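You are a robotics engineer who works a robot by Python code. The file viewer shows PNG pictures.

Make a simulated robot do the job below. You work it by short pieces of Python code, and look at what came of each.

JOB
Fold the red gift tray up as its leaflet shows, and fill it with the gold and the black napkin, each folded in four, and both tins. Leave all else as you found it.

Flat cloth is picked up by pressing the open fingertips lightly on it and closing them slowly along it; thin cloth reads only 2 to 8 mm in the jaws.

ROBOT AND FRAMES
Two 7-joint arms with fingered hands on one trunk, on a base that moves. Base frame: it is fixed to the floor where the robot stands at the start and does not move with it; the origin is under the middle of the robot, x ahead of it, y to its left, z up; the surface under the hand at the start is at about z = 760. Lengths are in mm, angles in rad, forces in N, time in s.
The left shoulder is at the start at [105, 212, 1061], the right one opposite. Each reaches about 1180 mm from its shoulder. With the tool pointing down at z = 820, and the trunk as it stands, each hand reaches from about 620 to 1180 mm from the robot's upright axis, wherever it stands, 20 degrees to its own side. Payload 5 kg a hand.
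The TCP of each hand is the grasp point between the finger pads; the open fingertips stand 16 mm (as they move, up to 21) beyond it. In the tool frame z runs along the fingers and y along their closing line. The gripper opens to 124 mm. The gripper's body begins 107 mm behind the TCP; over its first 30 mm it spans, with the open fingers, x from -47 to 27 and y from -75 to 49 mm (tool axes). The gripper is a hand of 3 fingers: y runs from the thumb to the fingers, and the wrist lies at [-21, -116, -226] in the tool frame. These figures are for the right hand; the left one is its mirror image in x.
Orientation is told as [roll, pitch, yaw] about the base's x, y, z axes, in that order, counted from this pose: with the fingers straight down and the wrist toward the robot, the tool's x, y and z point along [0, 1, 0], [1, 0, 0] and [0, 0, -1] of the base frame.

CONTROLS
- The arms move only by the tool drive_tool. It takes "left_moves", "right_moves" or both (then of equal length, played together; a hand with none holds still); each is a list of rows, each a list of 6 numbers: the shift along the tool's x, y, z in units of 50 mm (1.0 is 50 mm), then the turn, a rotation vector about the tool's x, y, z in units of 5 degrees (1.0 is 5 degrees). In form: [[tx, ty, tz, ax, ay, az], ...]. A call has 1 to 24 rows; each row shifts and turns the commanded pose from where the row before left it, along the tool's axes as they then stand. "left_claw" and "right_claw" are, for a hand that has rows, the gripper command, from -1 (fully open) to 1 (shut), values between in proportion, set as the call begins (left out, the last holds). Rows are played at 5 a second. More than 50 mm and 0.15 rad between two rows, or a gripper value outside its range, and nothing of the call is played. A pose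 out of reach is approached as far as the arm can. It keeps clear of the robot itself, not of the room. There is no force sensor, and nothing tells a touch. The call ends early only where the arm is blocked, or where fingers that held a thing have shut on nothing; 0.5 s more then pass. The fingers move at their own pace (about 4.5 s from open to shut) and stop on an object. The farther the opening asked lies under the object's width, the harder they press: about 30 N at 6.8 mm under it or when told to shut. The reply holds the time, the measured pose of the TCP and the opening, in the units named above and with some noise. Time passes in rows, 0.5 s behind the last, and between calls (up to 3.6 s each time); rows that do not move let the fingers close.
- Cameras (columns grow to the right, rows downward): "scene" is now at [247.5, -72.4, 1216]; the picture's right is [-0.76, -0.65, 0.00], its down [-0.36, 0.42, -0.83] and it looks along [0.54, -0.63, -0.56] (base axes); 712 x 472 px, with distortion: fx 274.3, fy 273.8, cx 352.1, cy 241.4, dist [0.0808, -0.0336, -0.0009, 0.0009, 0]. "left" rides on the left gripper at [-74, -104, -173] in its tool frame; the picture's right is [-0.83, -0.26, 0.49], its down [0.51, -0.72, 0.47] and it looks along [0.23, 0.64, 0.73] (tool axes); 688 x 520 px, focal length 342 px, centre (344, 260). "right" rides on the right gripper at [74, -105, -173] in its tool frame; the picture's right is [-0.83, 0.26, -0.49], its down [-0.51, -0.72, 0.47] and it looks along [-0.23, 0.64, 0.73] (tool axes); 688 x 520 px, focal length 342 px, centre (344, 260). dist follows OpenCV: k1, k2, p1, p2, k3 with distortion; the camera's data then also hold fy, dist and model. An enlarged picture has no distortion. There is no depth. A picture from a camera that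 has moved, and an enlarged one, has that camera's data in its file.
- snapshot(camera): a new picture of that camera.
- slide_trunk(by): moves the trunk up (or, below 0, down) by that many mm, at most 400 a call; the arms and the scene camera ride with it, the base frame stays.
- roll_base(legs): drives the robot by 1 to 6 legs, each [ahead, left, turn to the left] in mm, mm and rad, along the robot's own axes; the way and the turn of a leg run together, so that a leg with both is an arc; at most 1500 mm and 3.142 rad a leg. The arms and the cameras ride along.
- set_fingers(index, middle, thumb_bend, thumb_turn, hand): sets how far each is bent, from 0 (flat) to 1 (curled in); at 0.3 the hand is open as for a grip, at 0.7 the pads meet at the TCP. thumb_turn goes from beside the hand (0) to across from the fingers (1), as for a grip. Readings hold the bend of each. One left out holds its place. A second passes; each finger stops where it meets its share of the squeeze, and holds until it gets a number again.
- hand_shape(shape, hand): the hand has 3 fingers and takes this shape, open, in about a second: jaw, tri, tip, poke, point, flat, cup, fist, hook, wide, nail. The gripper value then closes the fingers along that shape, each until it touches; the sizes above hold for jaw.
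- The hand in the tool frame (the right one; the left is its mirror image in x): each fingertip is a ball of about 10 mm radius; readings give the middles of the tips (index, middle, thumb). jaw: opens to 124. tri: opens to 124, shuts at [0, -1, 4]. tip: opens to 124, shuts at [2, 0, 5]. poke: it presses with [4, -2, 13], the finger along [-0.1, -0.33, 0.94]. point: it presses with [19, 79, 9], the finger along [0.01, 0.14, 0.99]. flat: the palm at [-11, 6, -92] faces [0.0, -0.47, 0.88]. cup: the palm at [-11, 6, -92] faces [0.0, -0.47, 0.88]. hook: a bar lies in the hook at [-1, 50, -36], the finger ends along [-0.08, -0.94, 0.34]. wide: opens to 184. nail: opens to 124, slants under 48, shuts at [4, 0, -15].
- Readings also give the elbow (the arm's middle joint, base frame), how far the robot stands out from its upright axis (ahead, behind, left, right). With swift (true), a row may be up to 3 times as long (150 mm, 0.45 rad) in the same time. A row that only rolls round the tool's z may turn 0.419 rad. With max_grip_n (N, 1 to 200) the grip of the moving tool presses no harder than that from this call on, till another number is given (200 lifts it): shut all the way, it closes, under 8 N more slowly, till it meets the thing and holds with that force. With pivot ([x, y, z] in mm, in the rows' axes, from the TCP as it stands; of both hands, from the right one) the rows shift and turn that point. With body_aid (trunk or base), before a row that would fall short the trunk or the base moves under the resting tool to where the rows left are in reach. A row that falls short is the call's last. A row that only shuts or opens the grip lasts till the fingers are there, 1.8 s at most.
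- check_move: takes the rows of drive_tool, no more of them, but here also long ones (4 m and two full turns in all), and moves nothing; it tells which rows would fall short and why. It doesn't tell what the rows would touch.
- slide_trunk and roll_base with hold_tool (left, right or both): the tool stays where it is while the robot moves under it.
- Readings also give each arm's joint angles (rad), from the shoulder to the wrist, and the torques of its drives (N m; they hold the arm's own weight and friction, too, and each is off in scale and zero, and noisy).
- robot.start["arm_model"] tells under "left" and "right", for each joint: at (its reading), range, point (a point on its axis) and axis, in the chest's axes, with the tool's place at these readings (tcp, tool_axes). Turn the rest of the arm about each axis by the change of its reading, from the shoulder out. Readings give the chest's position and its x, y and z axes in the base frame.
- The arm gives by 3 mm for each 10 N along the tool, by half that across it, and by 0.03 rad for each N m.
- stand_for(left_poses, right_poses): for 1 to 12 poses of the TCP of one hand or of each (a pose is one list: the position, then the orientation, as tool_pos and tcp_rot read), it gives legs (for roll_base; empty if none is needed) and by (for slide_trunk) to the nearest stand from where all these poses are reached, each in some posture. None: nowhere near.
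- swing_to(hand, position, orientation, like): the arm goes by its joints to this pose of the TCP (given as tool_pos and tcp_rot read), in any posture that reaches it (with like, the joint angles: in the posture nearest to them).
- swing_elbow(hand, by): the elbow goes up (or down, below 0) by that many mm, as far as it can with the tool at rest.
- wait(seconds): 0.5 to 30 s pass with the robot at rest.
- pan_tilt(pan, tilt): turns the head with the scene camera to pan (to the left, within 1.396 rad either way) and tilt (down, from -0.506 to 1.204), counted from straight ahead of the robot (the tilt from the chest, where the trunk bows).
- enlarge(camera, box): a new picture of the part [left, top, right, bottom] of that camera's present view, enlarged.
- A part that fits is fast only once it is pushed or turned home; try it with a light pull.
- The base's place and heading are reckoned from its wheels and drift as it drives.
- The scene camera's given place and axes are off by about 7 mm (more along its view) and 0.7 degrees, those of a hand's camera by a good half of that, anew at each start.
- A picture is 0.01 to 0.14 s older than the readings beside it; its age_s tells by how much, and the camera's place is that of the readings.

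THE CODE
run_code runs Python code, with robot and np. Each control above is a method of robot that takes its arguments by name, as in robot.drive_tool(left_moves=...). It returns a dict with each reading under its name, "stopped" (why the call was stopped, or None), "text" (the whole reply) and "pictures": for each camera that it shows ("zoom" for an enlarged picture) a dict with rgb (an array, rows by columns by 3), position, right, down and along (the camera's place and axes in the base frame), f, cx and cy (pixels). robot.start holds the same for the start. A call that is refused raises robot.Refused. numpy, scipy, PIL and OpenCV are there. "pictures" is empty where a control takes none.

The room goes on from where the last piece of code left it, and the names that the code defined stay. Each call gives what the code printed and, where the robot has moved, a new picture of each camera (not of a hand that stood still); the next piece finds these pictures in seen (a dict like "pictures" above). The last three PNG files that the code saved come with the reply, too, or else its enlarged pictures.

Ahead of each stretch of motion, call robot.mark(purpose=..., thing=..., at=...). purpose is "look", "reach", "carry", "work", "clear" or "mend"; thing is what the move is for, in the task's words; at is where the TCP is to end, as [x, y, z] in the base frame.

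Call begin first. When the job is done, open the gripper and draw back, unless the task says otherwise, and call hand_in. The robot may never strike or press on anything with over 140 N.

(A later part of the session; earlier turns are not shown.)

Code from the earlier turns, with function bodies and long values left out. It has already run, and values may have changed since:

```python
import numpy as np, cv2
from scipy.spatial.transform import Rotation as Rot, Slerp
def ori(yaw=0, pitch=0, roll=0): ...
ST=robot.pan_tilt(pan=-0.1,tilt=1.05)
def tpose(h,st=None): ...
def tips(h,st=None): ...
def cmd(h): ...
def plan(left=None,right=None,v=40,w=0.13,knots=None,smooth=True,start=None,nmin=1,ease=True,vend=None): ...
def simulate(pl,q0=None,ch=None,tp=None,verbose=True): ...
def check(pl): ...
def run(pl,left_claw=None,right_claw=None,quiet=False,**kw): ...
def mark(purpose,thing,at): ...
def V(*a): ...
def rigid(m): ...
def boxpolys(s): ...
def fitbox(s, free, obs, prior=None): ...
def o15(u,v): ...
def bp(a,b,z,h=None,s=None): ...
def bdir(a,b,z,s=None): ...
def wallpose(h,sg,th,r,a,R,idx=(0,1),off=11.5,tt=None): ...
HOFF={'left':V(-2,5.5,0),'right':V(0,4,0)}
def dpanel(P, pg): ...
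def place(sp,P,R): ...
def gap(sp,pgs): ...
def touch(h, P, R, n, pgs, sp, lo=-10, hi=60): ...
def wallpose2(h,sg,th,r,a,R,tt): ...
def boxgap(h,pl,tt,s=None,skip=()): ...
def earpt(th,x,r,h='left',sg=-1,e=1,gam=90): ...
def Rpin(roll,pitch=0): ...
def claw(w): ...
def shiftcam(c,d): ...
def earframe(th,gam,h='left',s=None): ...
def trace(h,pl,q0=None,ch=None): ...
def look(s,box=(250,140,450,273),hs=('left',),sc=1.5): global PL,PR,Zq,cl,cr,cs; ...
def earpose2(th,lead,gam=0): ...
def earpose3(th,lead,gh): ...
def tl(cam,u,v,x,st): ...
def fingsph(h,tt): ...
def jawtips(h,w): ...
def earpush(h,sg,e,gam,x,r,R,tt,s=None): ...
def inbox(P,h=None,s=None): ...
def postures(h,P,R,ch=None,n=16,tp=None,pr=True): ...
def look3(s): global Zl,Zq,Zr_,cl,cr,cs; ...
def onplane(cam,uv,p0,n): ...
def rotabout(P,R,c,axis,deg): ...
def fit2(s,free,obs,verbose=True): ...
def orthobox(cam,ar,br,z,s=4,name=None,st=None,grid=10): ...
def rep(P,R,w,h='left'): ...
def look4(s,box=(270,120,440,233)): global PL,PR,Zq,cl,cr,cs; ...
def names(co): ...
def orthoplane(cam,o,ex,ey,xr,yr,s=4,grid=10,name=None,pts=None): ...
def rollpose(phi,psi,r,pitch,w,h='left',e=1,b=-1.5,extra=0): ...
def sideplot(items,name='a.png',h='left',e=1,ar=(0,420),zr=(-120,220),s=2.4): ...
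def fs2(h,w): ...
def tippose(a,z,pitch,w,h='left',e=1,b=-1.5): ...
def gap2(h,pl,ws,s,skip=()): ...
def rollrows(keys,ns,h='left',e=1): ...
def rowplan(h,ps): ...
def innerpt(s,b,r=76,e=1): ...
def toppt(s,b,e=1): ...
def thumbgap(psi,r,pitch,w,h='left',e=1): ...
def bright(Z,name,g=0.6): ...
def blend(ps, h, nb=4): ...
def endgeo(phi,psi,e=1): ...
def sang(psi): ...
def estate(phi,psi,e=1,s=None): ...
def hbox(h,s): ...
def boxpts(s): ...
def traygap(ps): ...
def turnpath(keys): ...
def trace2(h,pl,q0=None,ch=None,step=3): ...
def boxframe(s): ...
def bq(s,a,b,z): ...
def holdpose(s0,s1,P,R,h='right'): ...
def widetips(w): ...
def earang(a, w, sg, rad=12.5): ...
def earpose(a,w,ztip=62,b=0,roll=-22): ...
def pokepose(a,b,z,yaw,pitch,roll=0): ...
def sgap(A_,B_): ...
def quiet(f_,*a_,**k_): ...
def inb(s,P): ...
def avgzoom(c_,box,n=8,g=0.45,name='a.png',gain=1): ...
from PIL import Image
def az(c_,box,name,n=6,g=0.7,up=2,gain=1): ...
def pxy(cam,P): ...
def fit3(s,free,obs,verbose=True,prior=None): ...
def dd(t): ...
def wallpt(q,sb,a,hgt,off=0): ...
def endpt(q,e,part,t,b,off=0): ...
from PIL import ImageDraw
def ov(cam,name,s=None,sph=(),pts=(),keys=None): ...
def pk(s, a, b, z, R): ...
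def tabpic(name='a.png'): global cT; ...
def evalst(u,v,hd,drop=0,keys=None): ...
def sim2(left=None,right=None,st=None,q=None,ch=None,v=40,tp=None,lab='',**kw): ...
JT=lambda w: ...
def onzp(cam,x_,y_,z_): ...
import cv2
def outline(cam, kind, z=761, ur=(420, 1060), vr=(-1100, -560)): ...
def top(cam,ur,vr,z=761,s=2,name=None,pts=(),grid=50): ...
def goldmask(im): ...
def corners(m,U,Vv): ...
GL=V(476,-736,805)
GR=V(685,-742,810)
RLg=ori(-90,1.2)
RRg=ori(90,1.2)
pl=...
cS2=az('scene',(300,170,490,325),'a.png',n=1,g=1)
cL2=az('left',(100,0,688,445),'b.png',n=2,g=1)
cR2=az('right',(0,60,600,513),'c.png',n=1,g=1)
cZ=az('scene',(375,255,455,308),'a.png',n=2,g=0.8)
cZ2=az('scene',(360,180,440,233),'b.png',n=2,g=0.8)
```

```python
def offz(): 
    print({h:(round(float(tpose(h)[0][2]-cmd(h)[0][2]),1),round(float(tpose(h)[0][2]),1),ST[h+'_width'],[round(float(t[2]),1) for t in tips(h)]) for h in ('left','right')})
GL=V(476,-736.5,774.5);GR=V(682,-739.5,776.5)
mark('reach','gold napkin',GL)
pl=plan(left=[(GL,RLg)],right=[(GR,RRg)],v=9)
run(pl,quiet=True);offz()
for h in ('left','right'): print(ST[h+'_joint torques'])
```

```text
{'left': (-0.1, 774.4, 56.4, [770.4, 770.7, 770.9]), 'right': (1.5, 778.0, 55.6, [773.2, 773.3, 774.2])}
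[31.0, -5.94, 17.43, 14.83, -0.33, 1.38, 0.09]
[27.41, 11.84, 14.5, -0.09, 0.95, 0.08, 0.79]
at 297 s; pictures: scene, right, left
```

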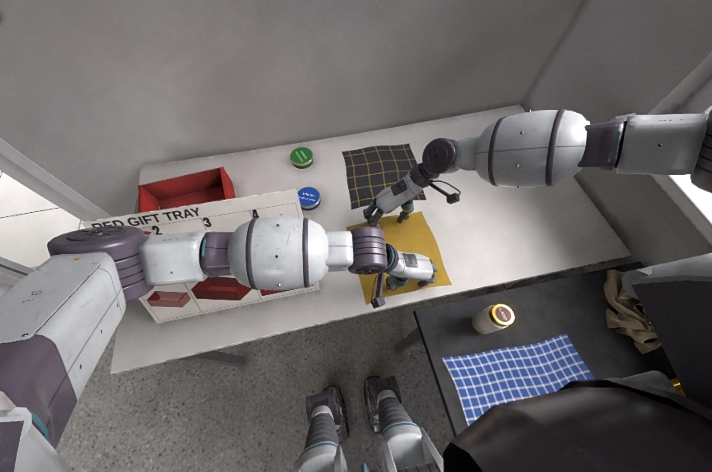

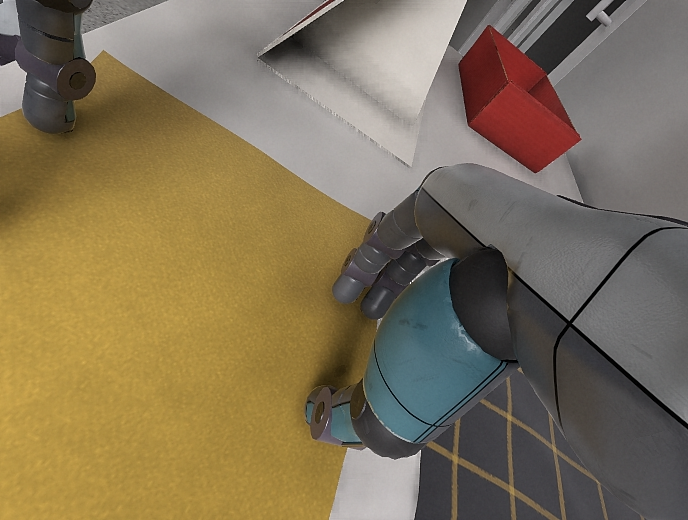

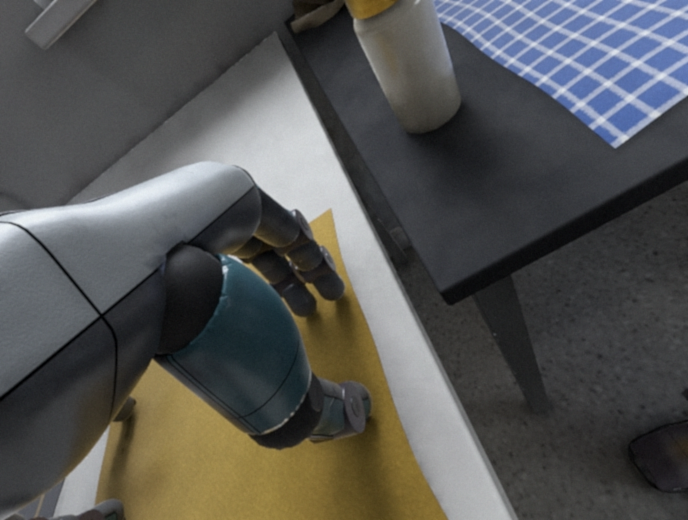

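```python
GL=V(476,-736.5,771.5);GR=V(682,-739.5,776.3)
pl=plan(left=[(GL,RLg)],right=[(GR,RRg)],v=3,ease=False)
run(pl,quiet=True);offz()
for h in ('left','right'): print(ST[h+'_joint torques'])
az('left',(260,230,420,450),'a.png',n=2,g=0.8);az('right',(260,230,420,460),'b.png',n=1,g=0.8)
```

```text
{'left': (2.5, 774.0, 56.4, [769.9, 770.2, 770.4]), 'right': (2.3, 778.6, 54.8, [773.8, 773.9, 774.3])}
[29.01, -4.93, 15.04, 12.69, -0.28, 0.94, 0.14]
[26.42, 10.55, 12.52, -0.19, 0.79, -0.12, 0.76]
at 298 s; pictures: scene, a.png, b.png
```

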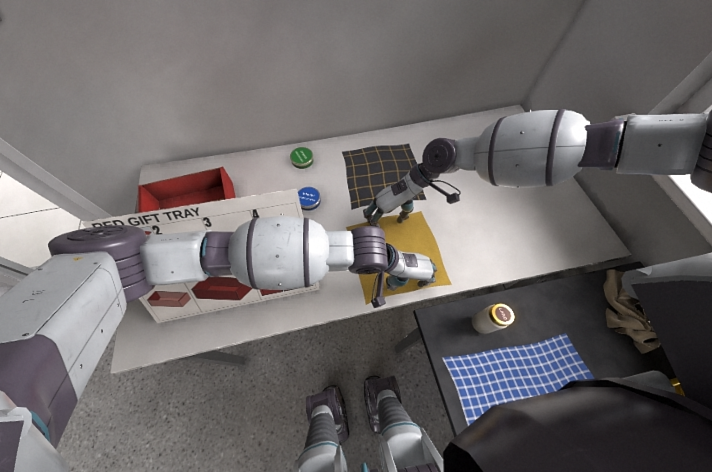

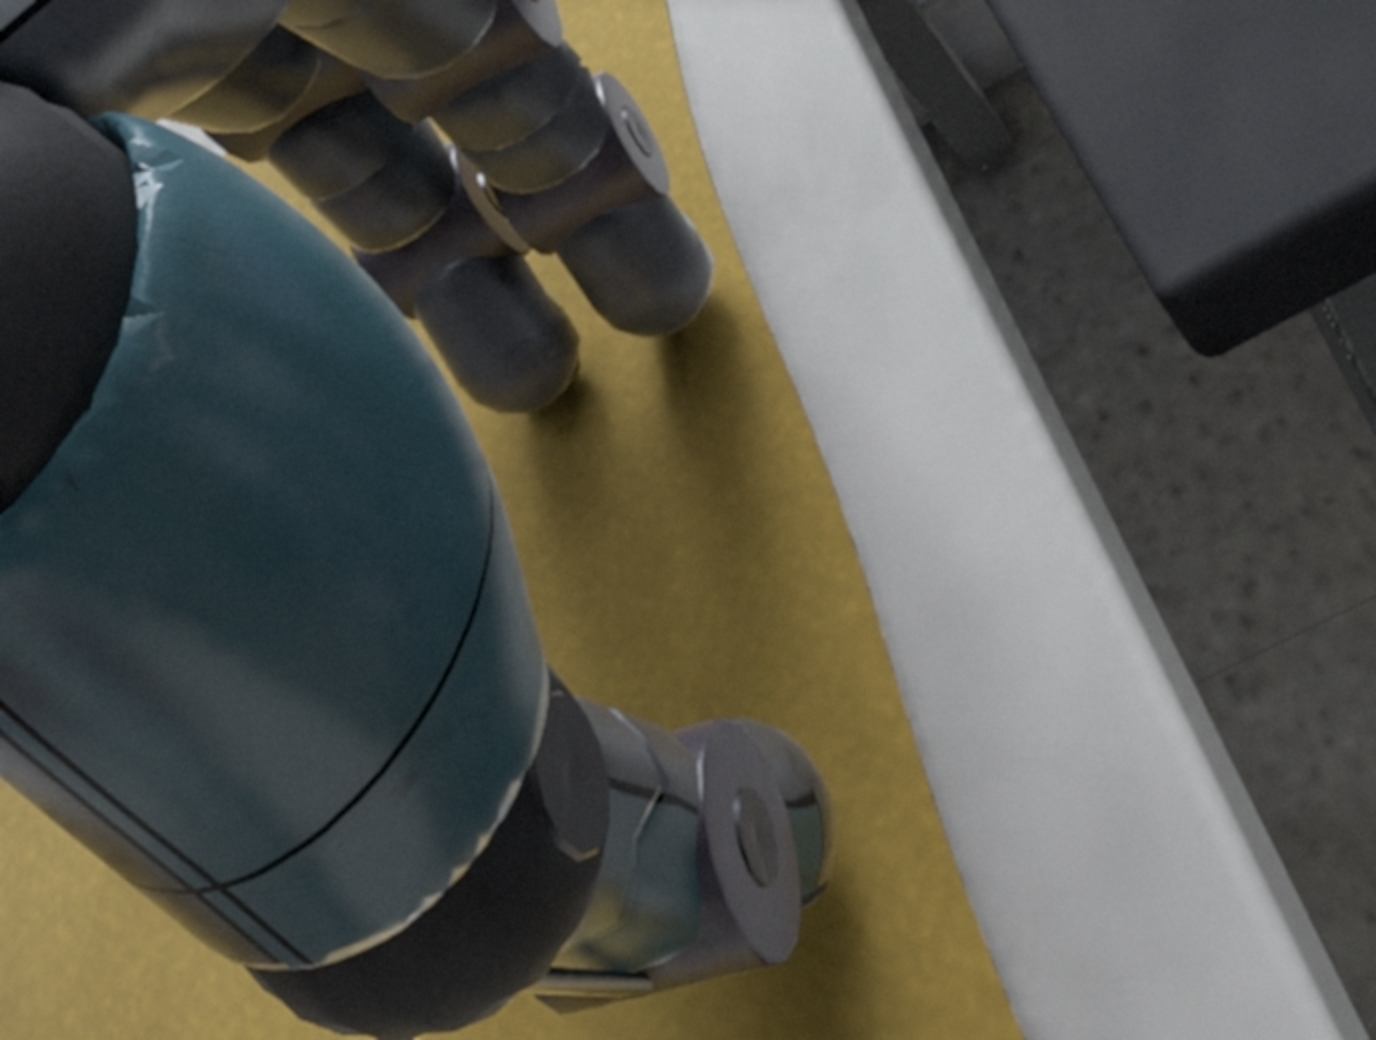

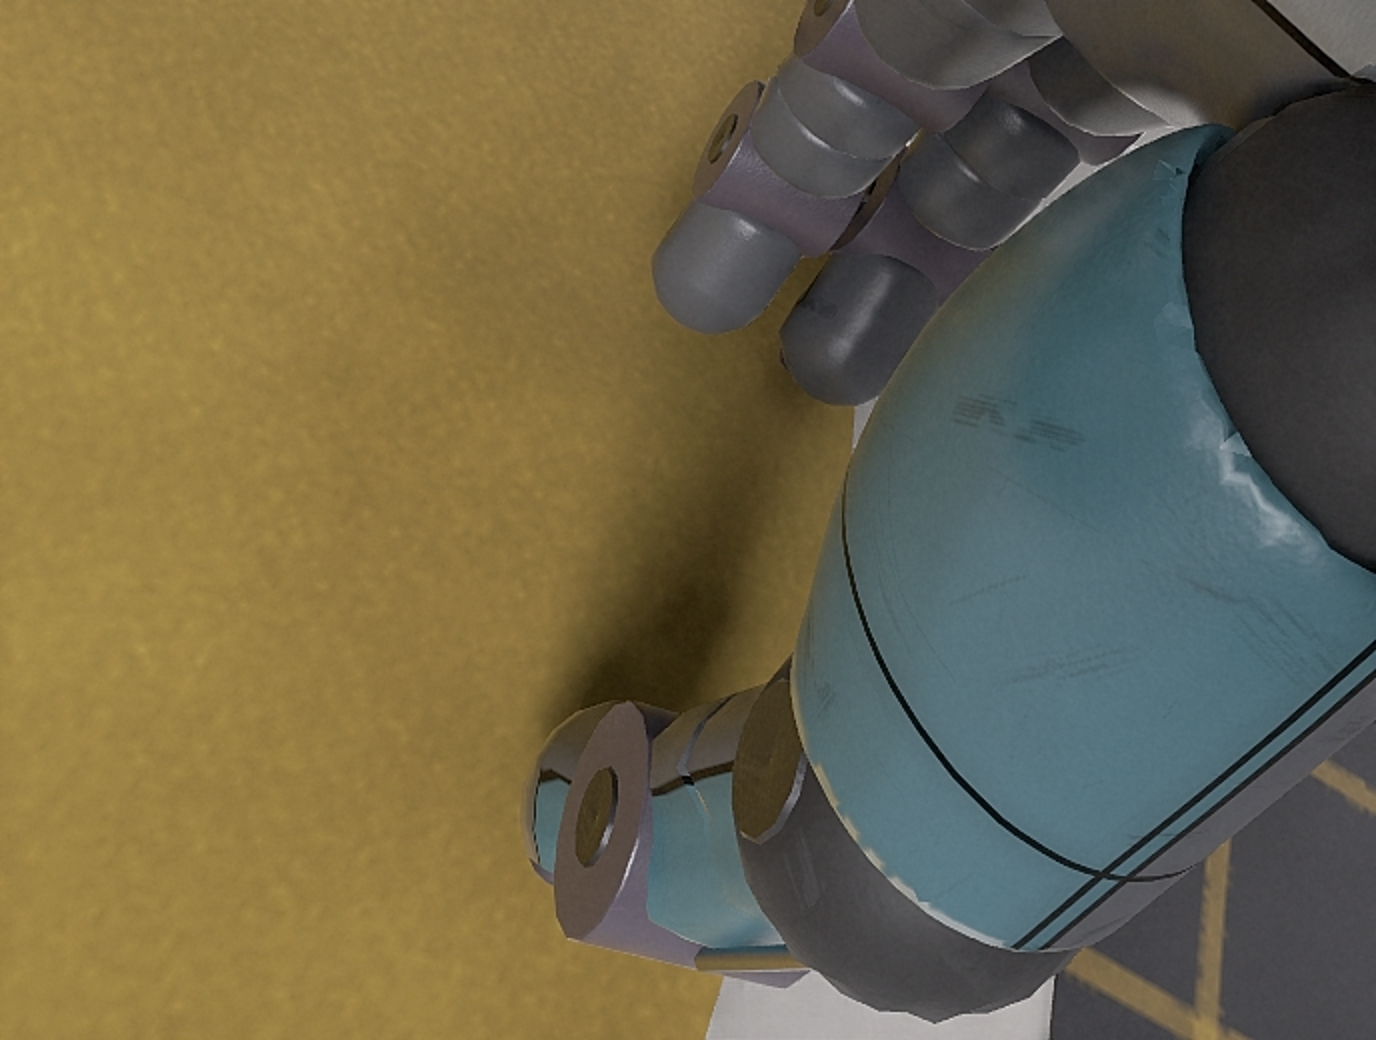

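```python
mark('work','gold napkin',GL)
pl={'left':[cmd('left')]*3,'right':[cmd('right')]*3}
run(pl,left_claw=1,right_claw=1,max_grip_n=20,quiet=True);offz();print(ST['clock'])
for h in ('left','right'): print(np.round((tips(h)-tpose(h)[0])@tpose(h)[1],1).tolist())
az('scene',(340,190,480,310),'a.png',n=1,g=0.8);az('left',(220,180,460,480),'b.png',n=2,g=0.8);az('right',(0,40,440,480),'c.png',n=1,g=0.8)
```

```text
{'left': (1.5, 773.0, 0.0, [768.3, 767.4, 770.3]), 'right': (1.7, 778.0, 0.0, [772.5, 774.6, 773.8])}
301.9
[[-11.9, 2.0, 4.8], [14.5, 1.4, 5.6], [1.3, -3.5, 2.6]]
[[4.2, 4.1, 5.6], [-16.0, 0.1, 3.4], [-2.2, -8.3, 4.1]]
at 302 s; pictures: scene, right, left, a.png, b.png, c.png
```

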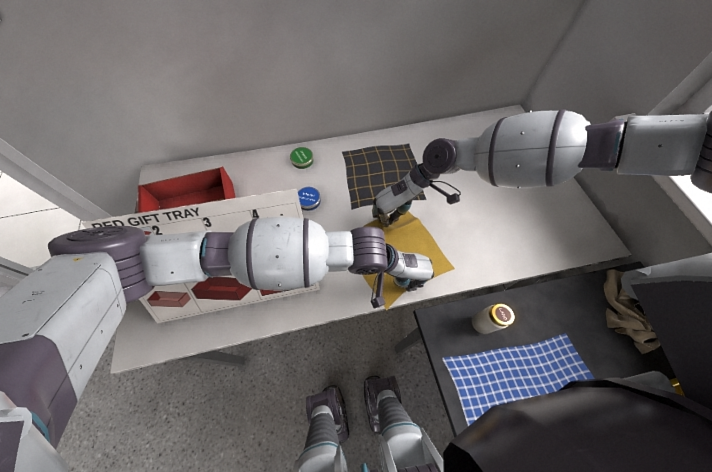

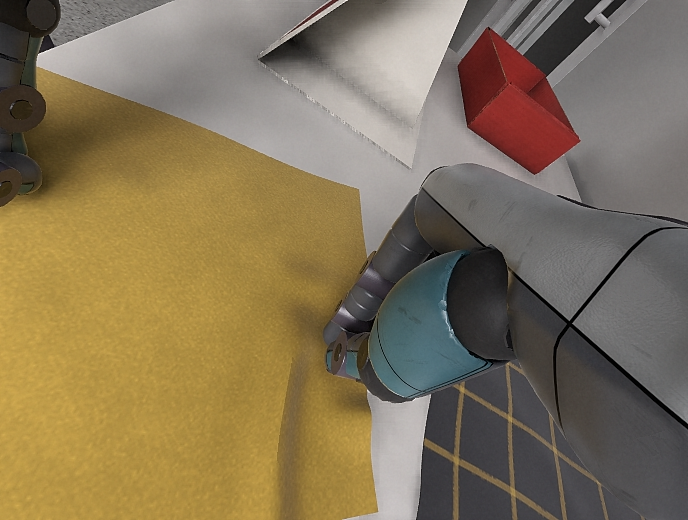

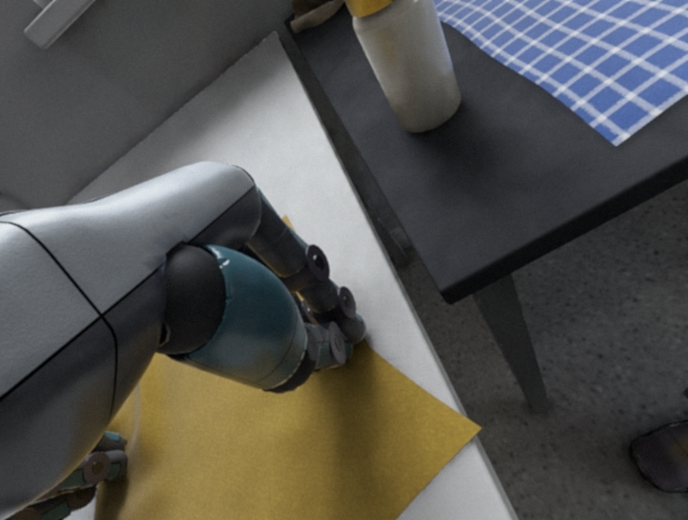

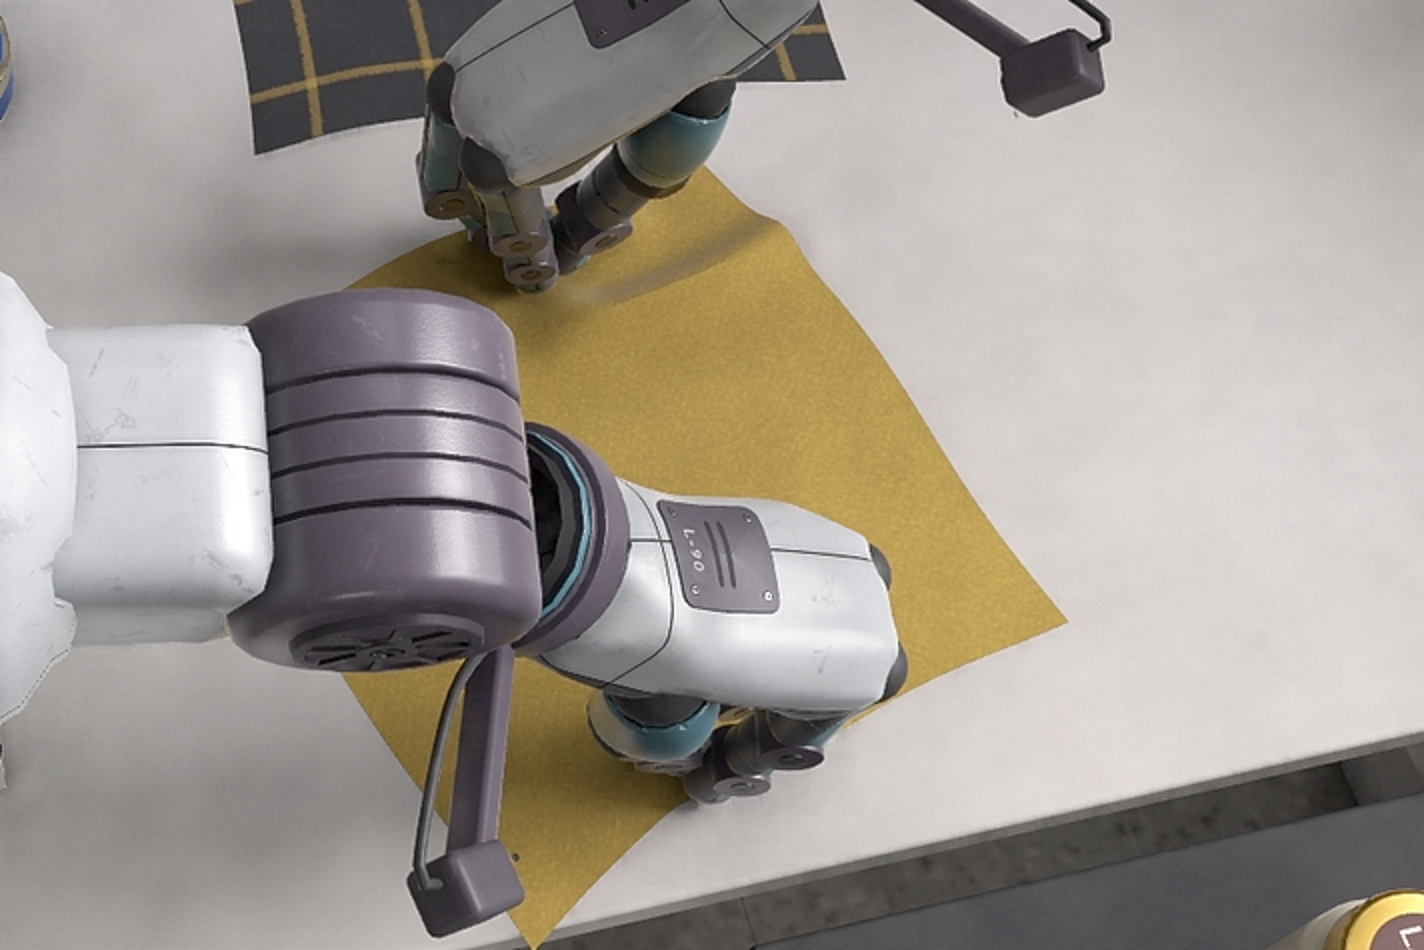

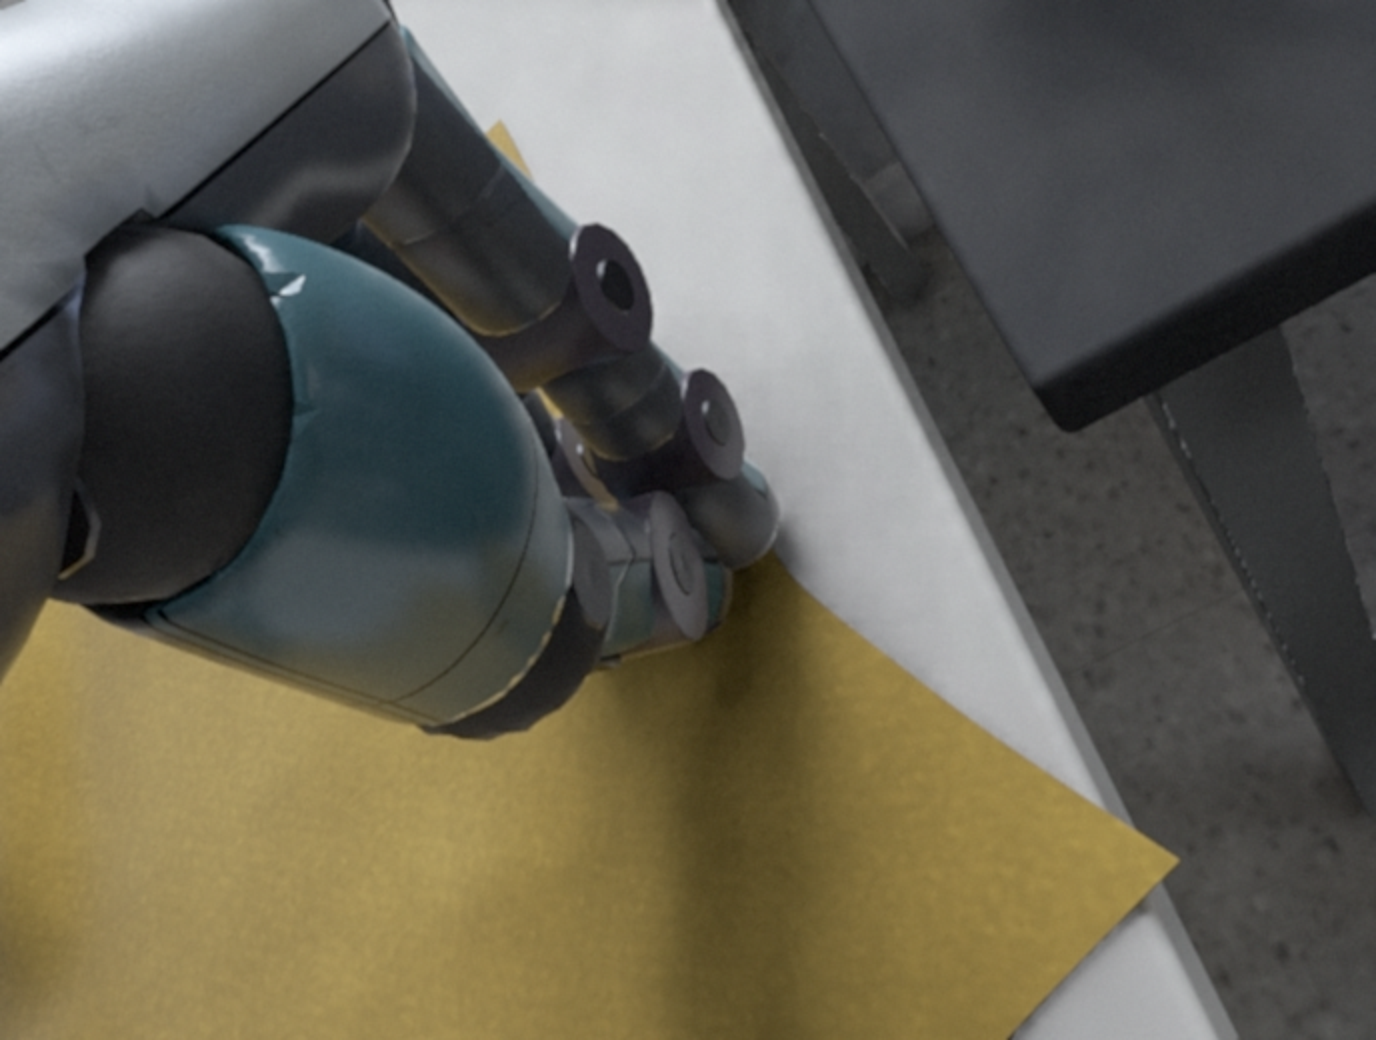

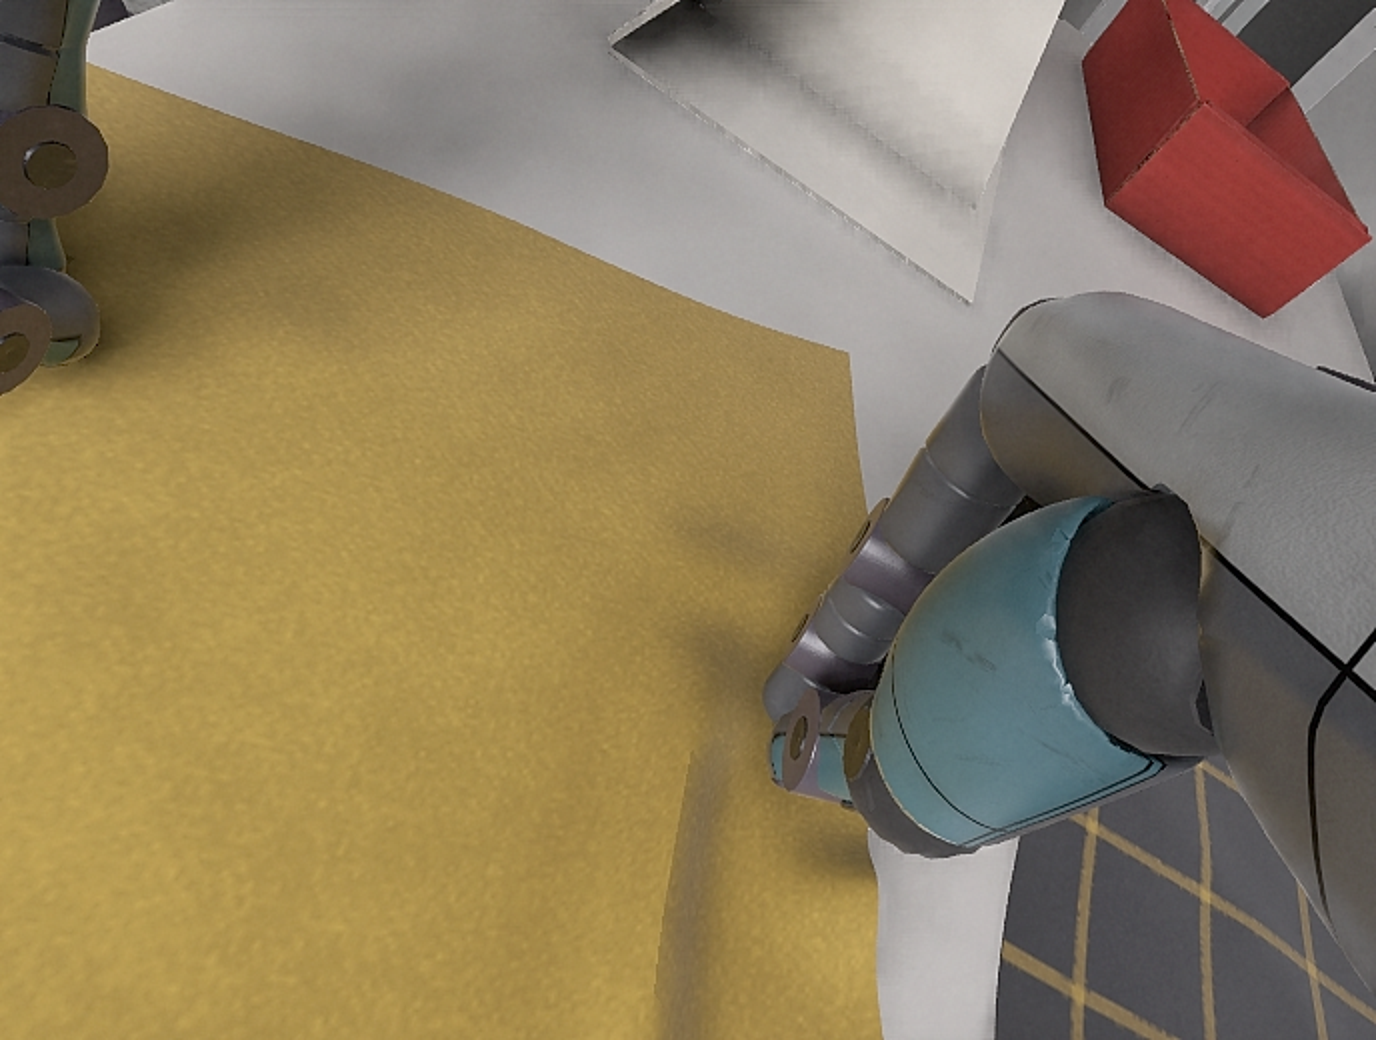

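```python
def offall():
    for h in ('left','right'):
        p,R=tpose(h);pc,Rc=cmd(h)
        print(h,'dz',round(float(p[2]-pc[2]),1),'z',round(float(p[2]),1),'rot(tool)',np.degrees(Rot.from_matrix(Rc.T@R).as_rotvec()).round(2),'w',ST[h+'_width'],'tips',np.round((tips(h)-p)@R,1).tolist())
offall()
mark('mend','gold napkin',GL)
pl={'left':[cmd('left')]*3,'right':[cmd('right')]*3}
run(pl,left_claw=claw(60),right_claw=claw(60),max_grip_n=20,quiet=True);offall();print(ST['clock'])
cS2=az('scene',(330,190,490,320),'a.png',n=1,g=0.8);az('left',(220,180,460,480),'b.png',n=2,g=0.8);az('right',(0,40,440,480),'c.png',n=1,g=0.8)
```

```text
left dz 1.5 z 773.0 rot(tool) [ 0.17 -0.12  0.18] w 0.0 tips [[-11.9, 2.0, 4.8], [14.5, 1.4, 5.6], [1.3, -3.5, 2.6]]
right dz 1.7 z 778.0 rot(tool) [ 0.23  0.   -0.19] w 0.0 tips [[4.2, 4.1, 5.6], [-16.0, 0.1, 3.4], [-2.2, -8.3, 4.1]]
left dz 2.4 z 773.9 rot(tool) [ 0.28 -0.12  0.18] w 57.6 tips [[-8.6, 39.3, 4.3], [16.1, 39.8, 5.3], [0.3, -42.6, 4.4]]
right dz 2.0 z 778.3 rot(tool) [ 0.4  -0.11 -0.07] w 64.0 tips [[7.7, 39.2, 4.8], [-14.8, 40.7, 4.5], [-1.1, -46.9, 4.6]]
304.0
at 304 s; pictures: scene, right, left, a.png, b.png, c.png
```

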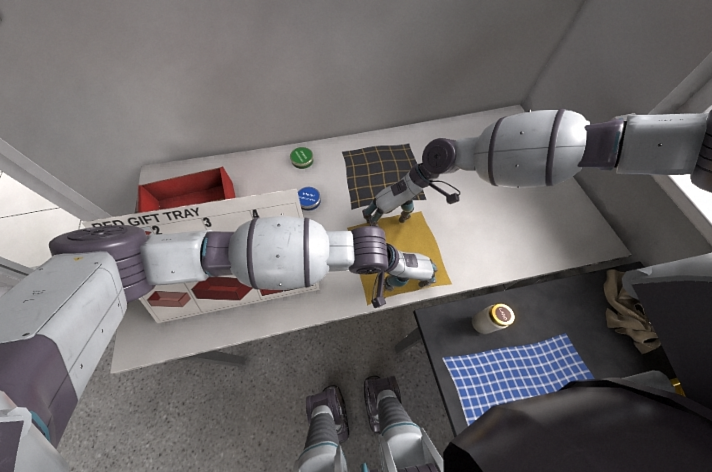

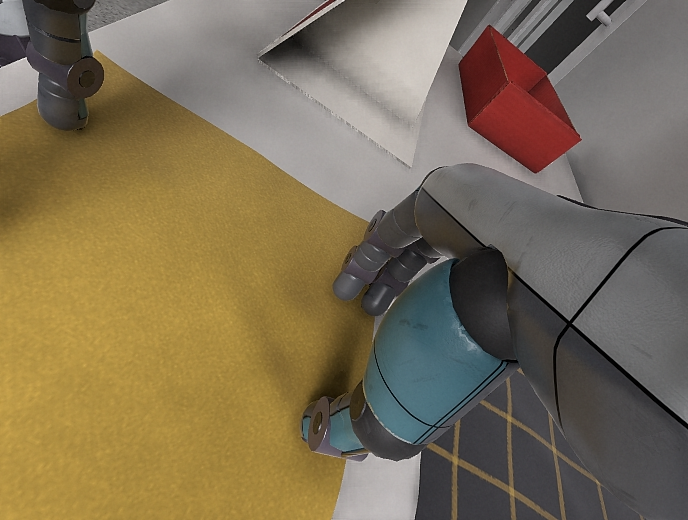

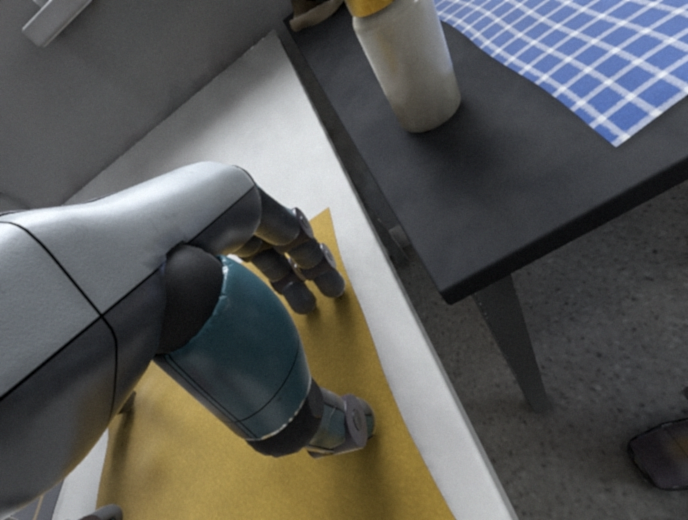

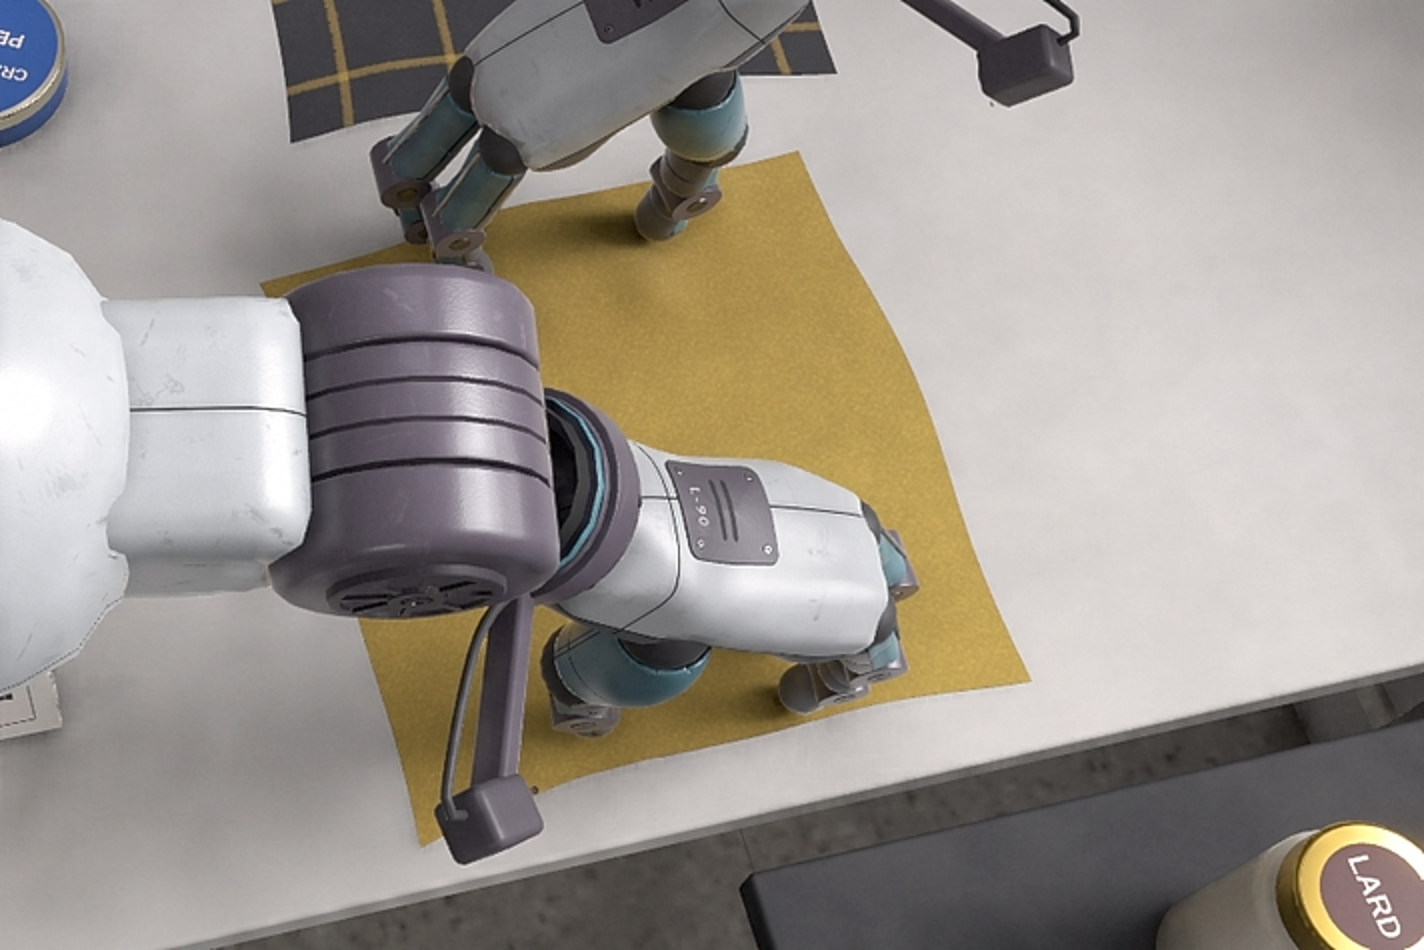

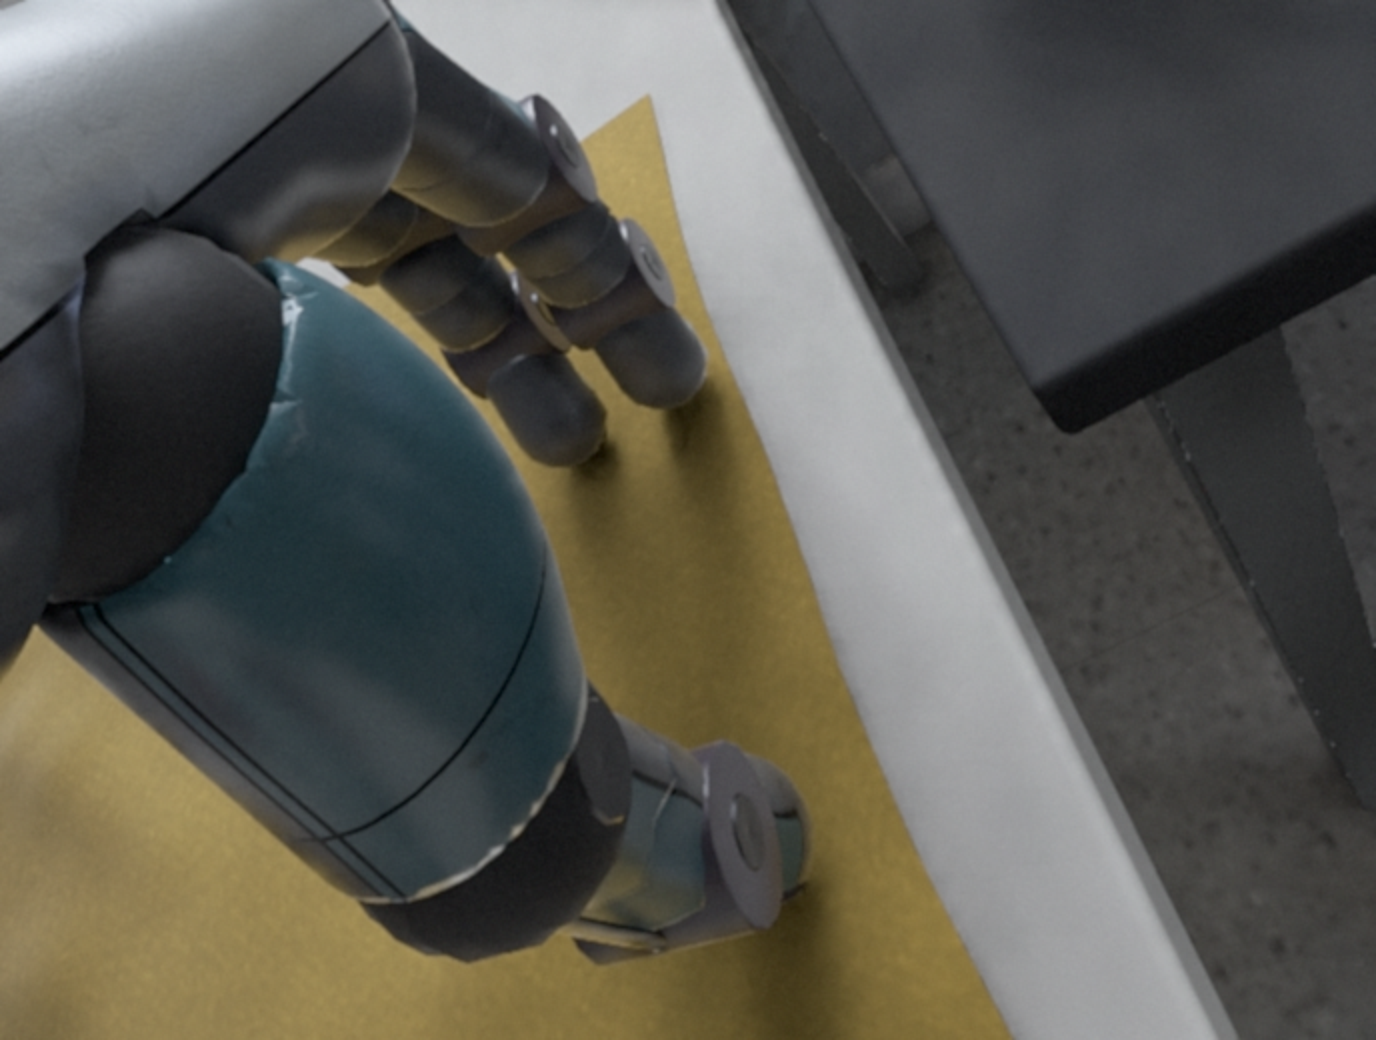

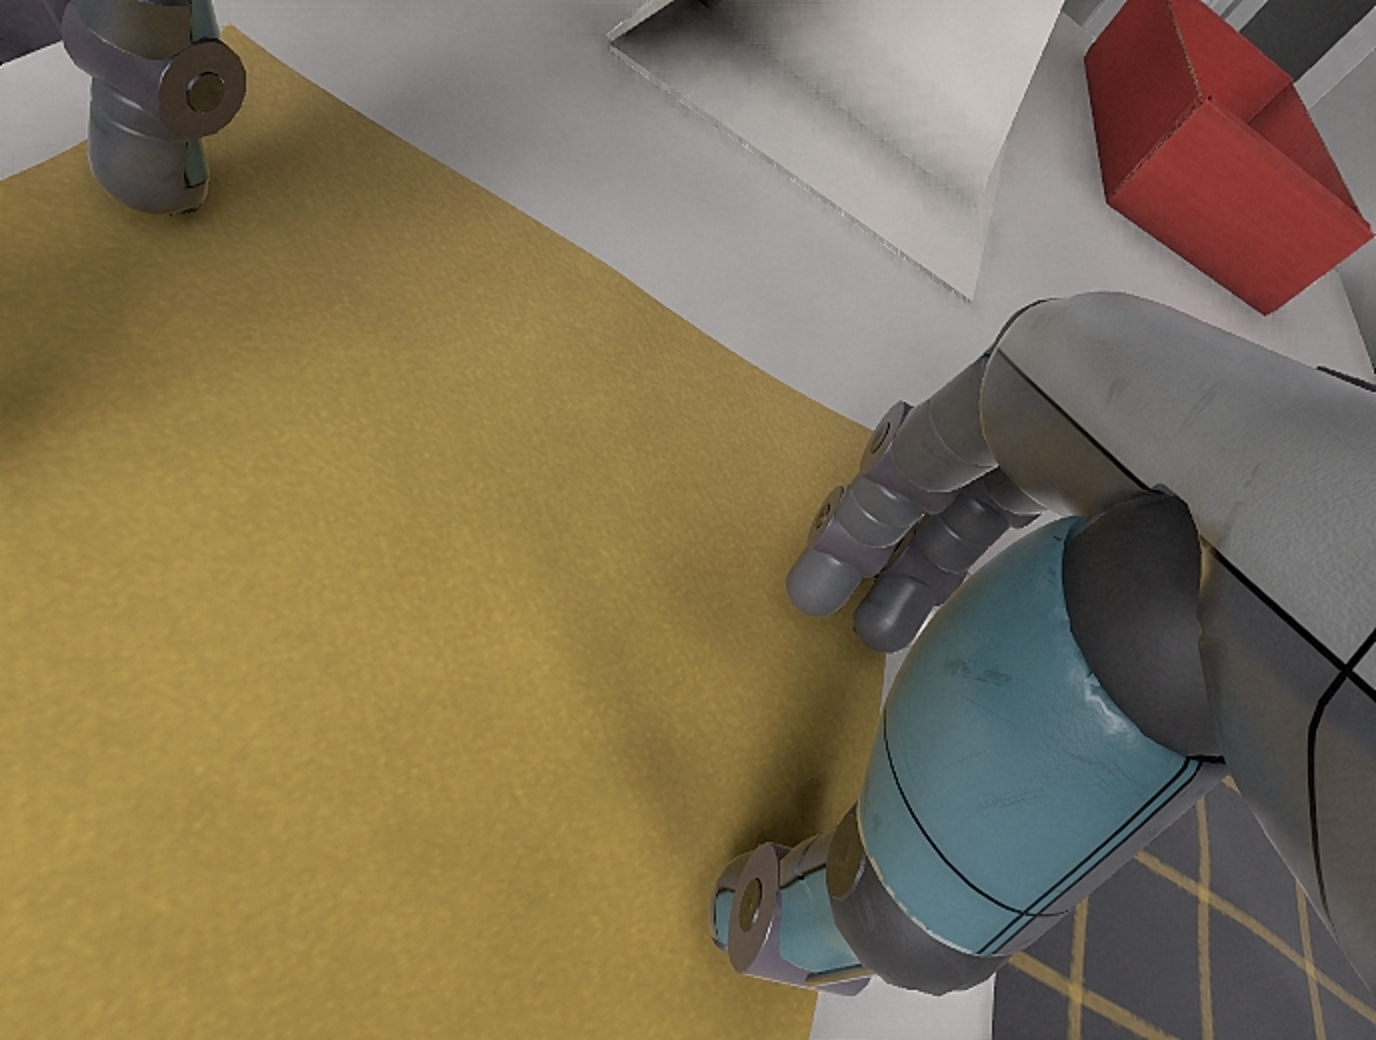

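```python
RLg=ori(-90,-0.2);RRg=ori(90,-0.3)
GL=V(476,-737.5,770.0);GR=V(682,-738,774.6)
mark('work','gold napkin',GL)
run({'left':[cmd('left'),(GL,RLg)],'right':[cmd('right'),(GR,RRg)]},quiet=True);offall()
for h in ('left','right'): print(ST[h+'_joint torques'])
az('left',(260,230,420,450),'a.png',n=2,g=0.8);az('right',(260,230,420,460),'b.png',n=1,g=0.8)
```

```text
left dz 3.4 z 773.4 rot(tool) [0.09 0.11 0.01] w 61.6 tips [[-9.4, 39.7, 5.0], [16.1, 39.8, 5.3], [-0.4, -42.2, 3.6]]
right dz 2.9 z 777.5 rot(tool) [-0.13  0.11 -0.07] w 60.0 tips [[7.9, 38.0, 4.9], [-14.8, 40.7, 4.5], [0.5, -41.5, 4.0]]
[27.16, -4.61, 14.49, 12.8, -0.37, 0.66, 0.11]
[25.02, 9.93, 12.59, -0.82, 0.58, 0.11, 0.74]
at 305 s; pictures: scene, right, left, a.png, b.png
```

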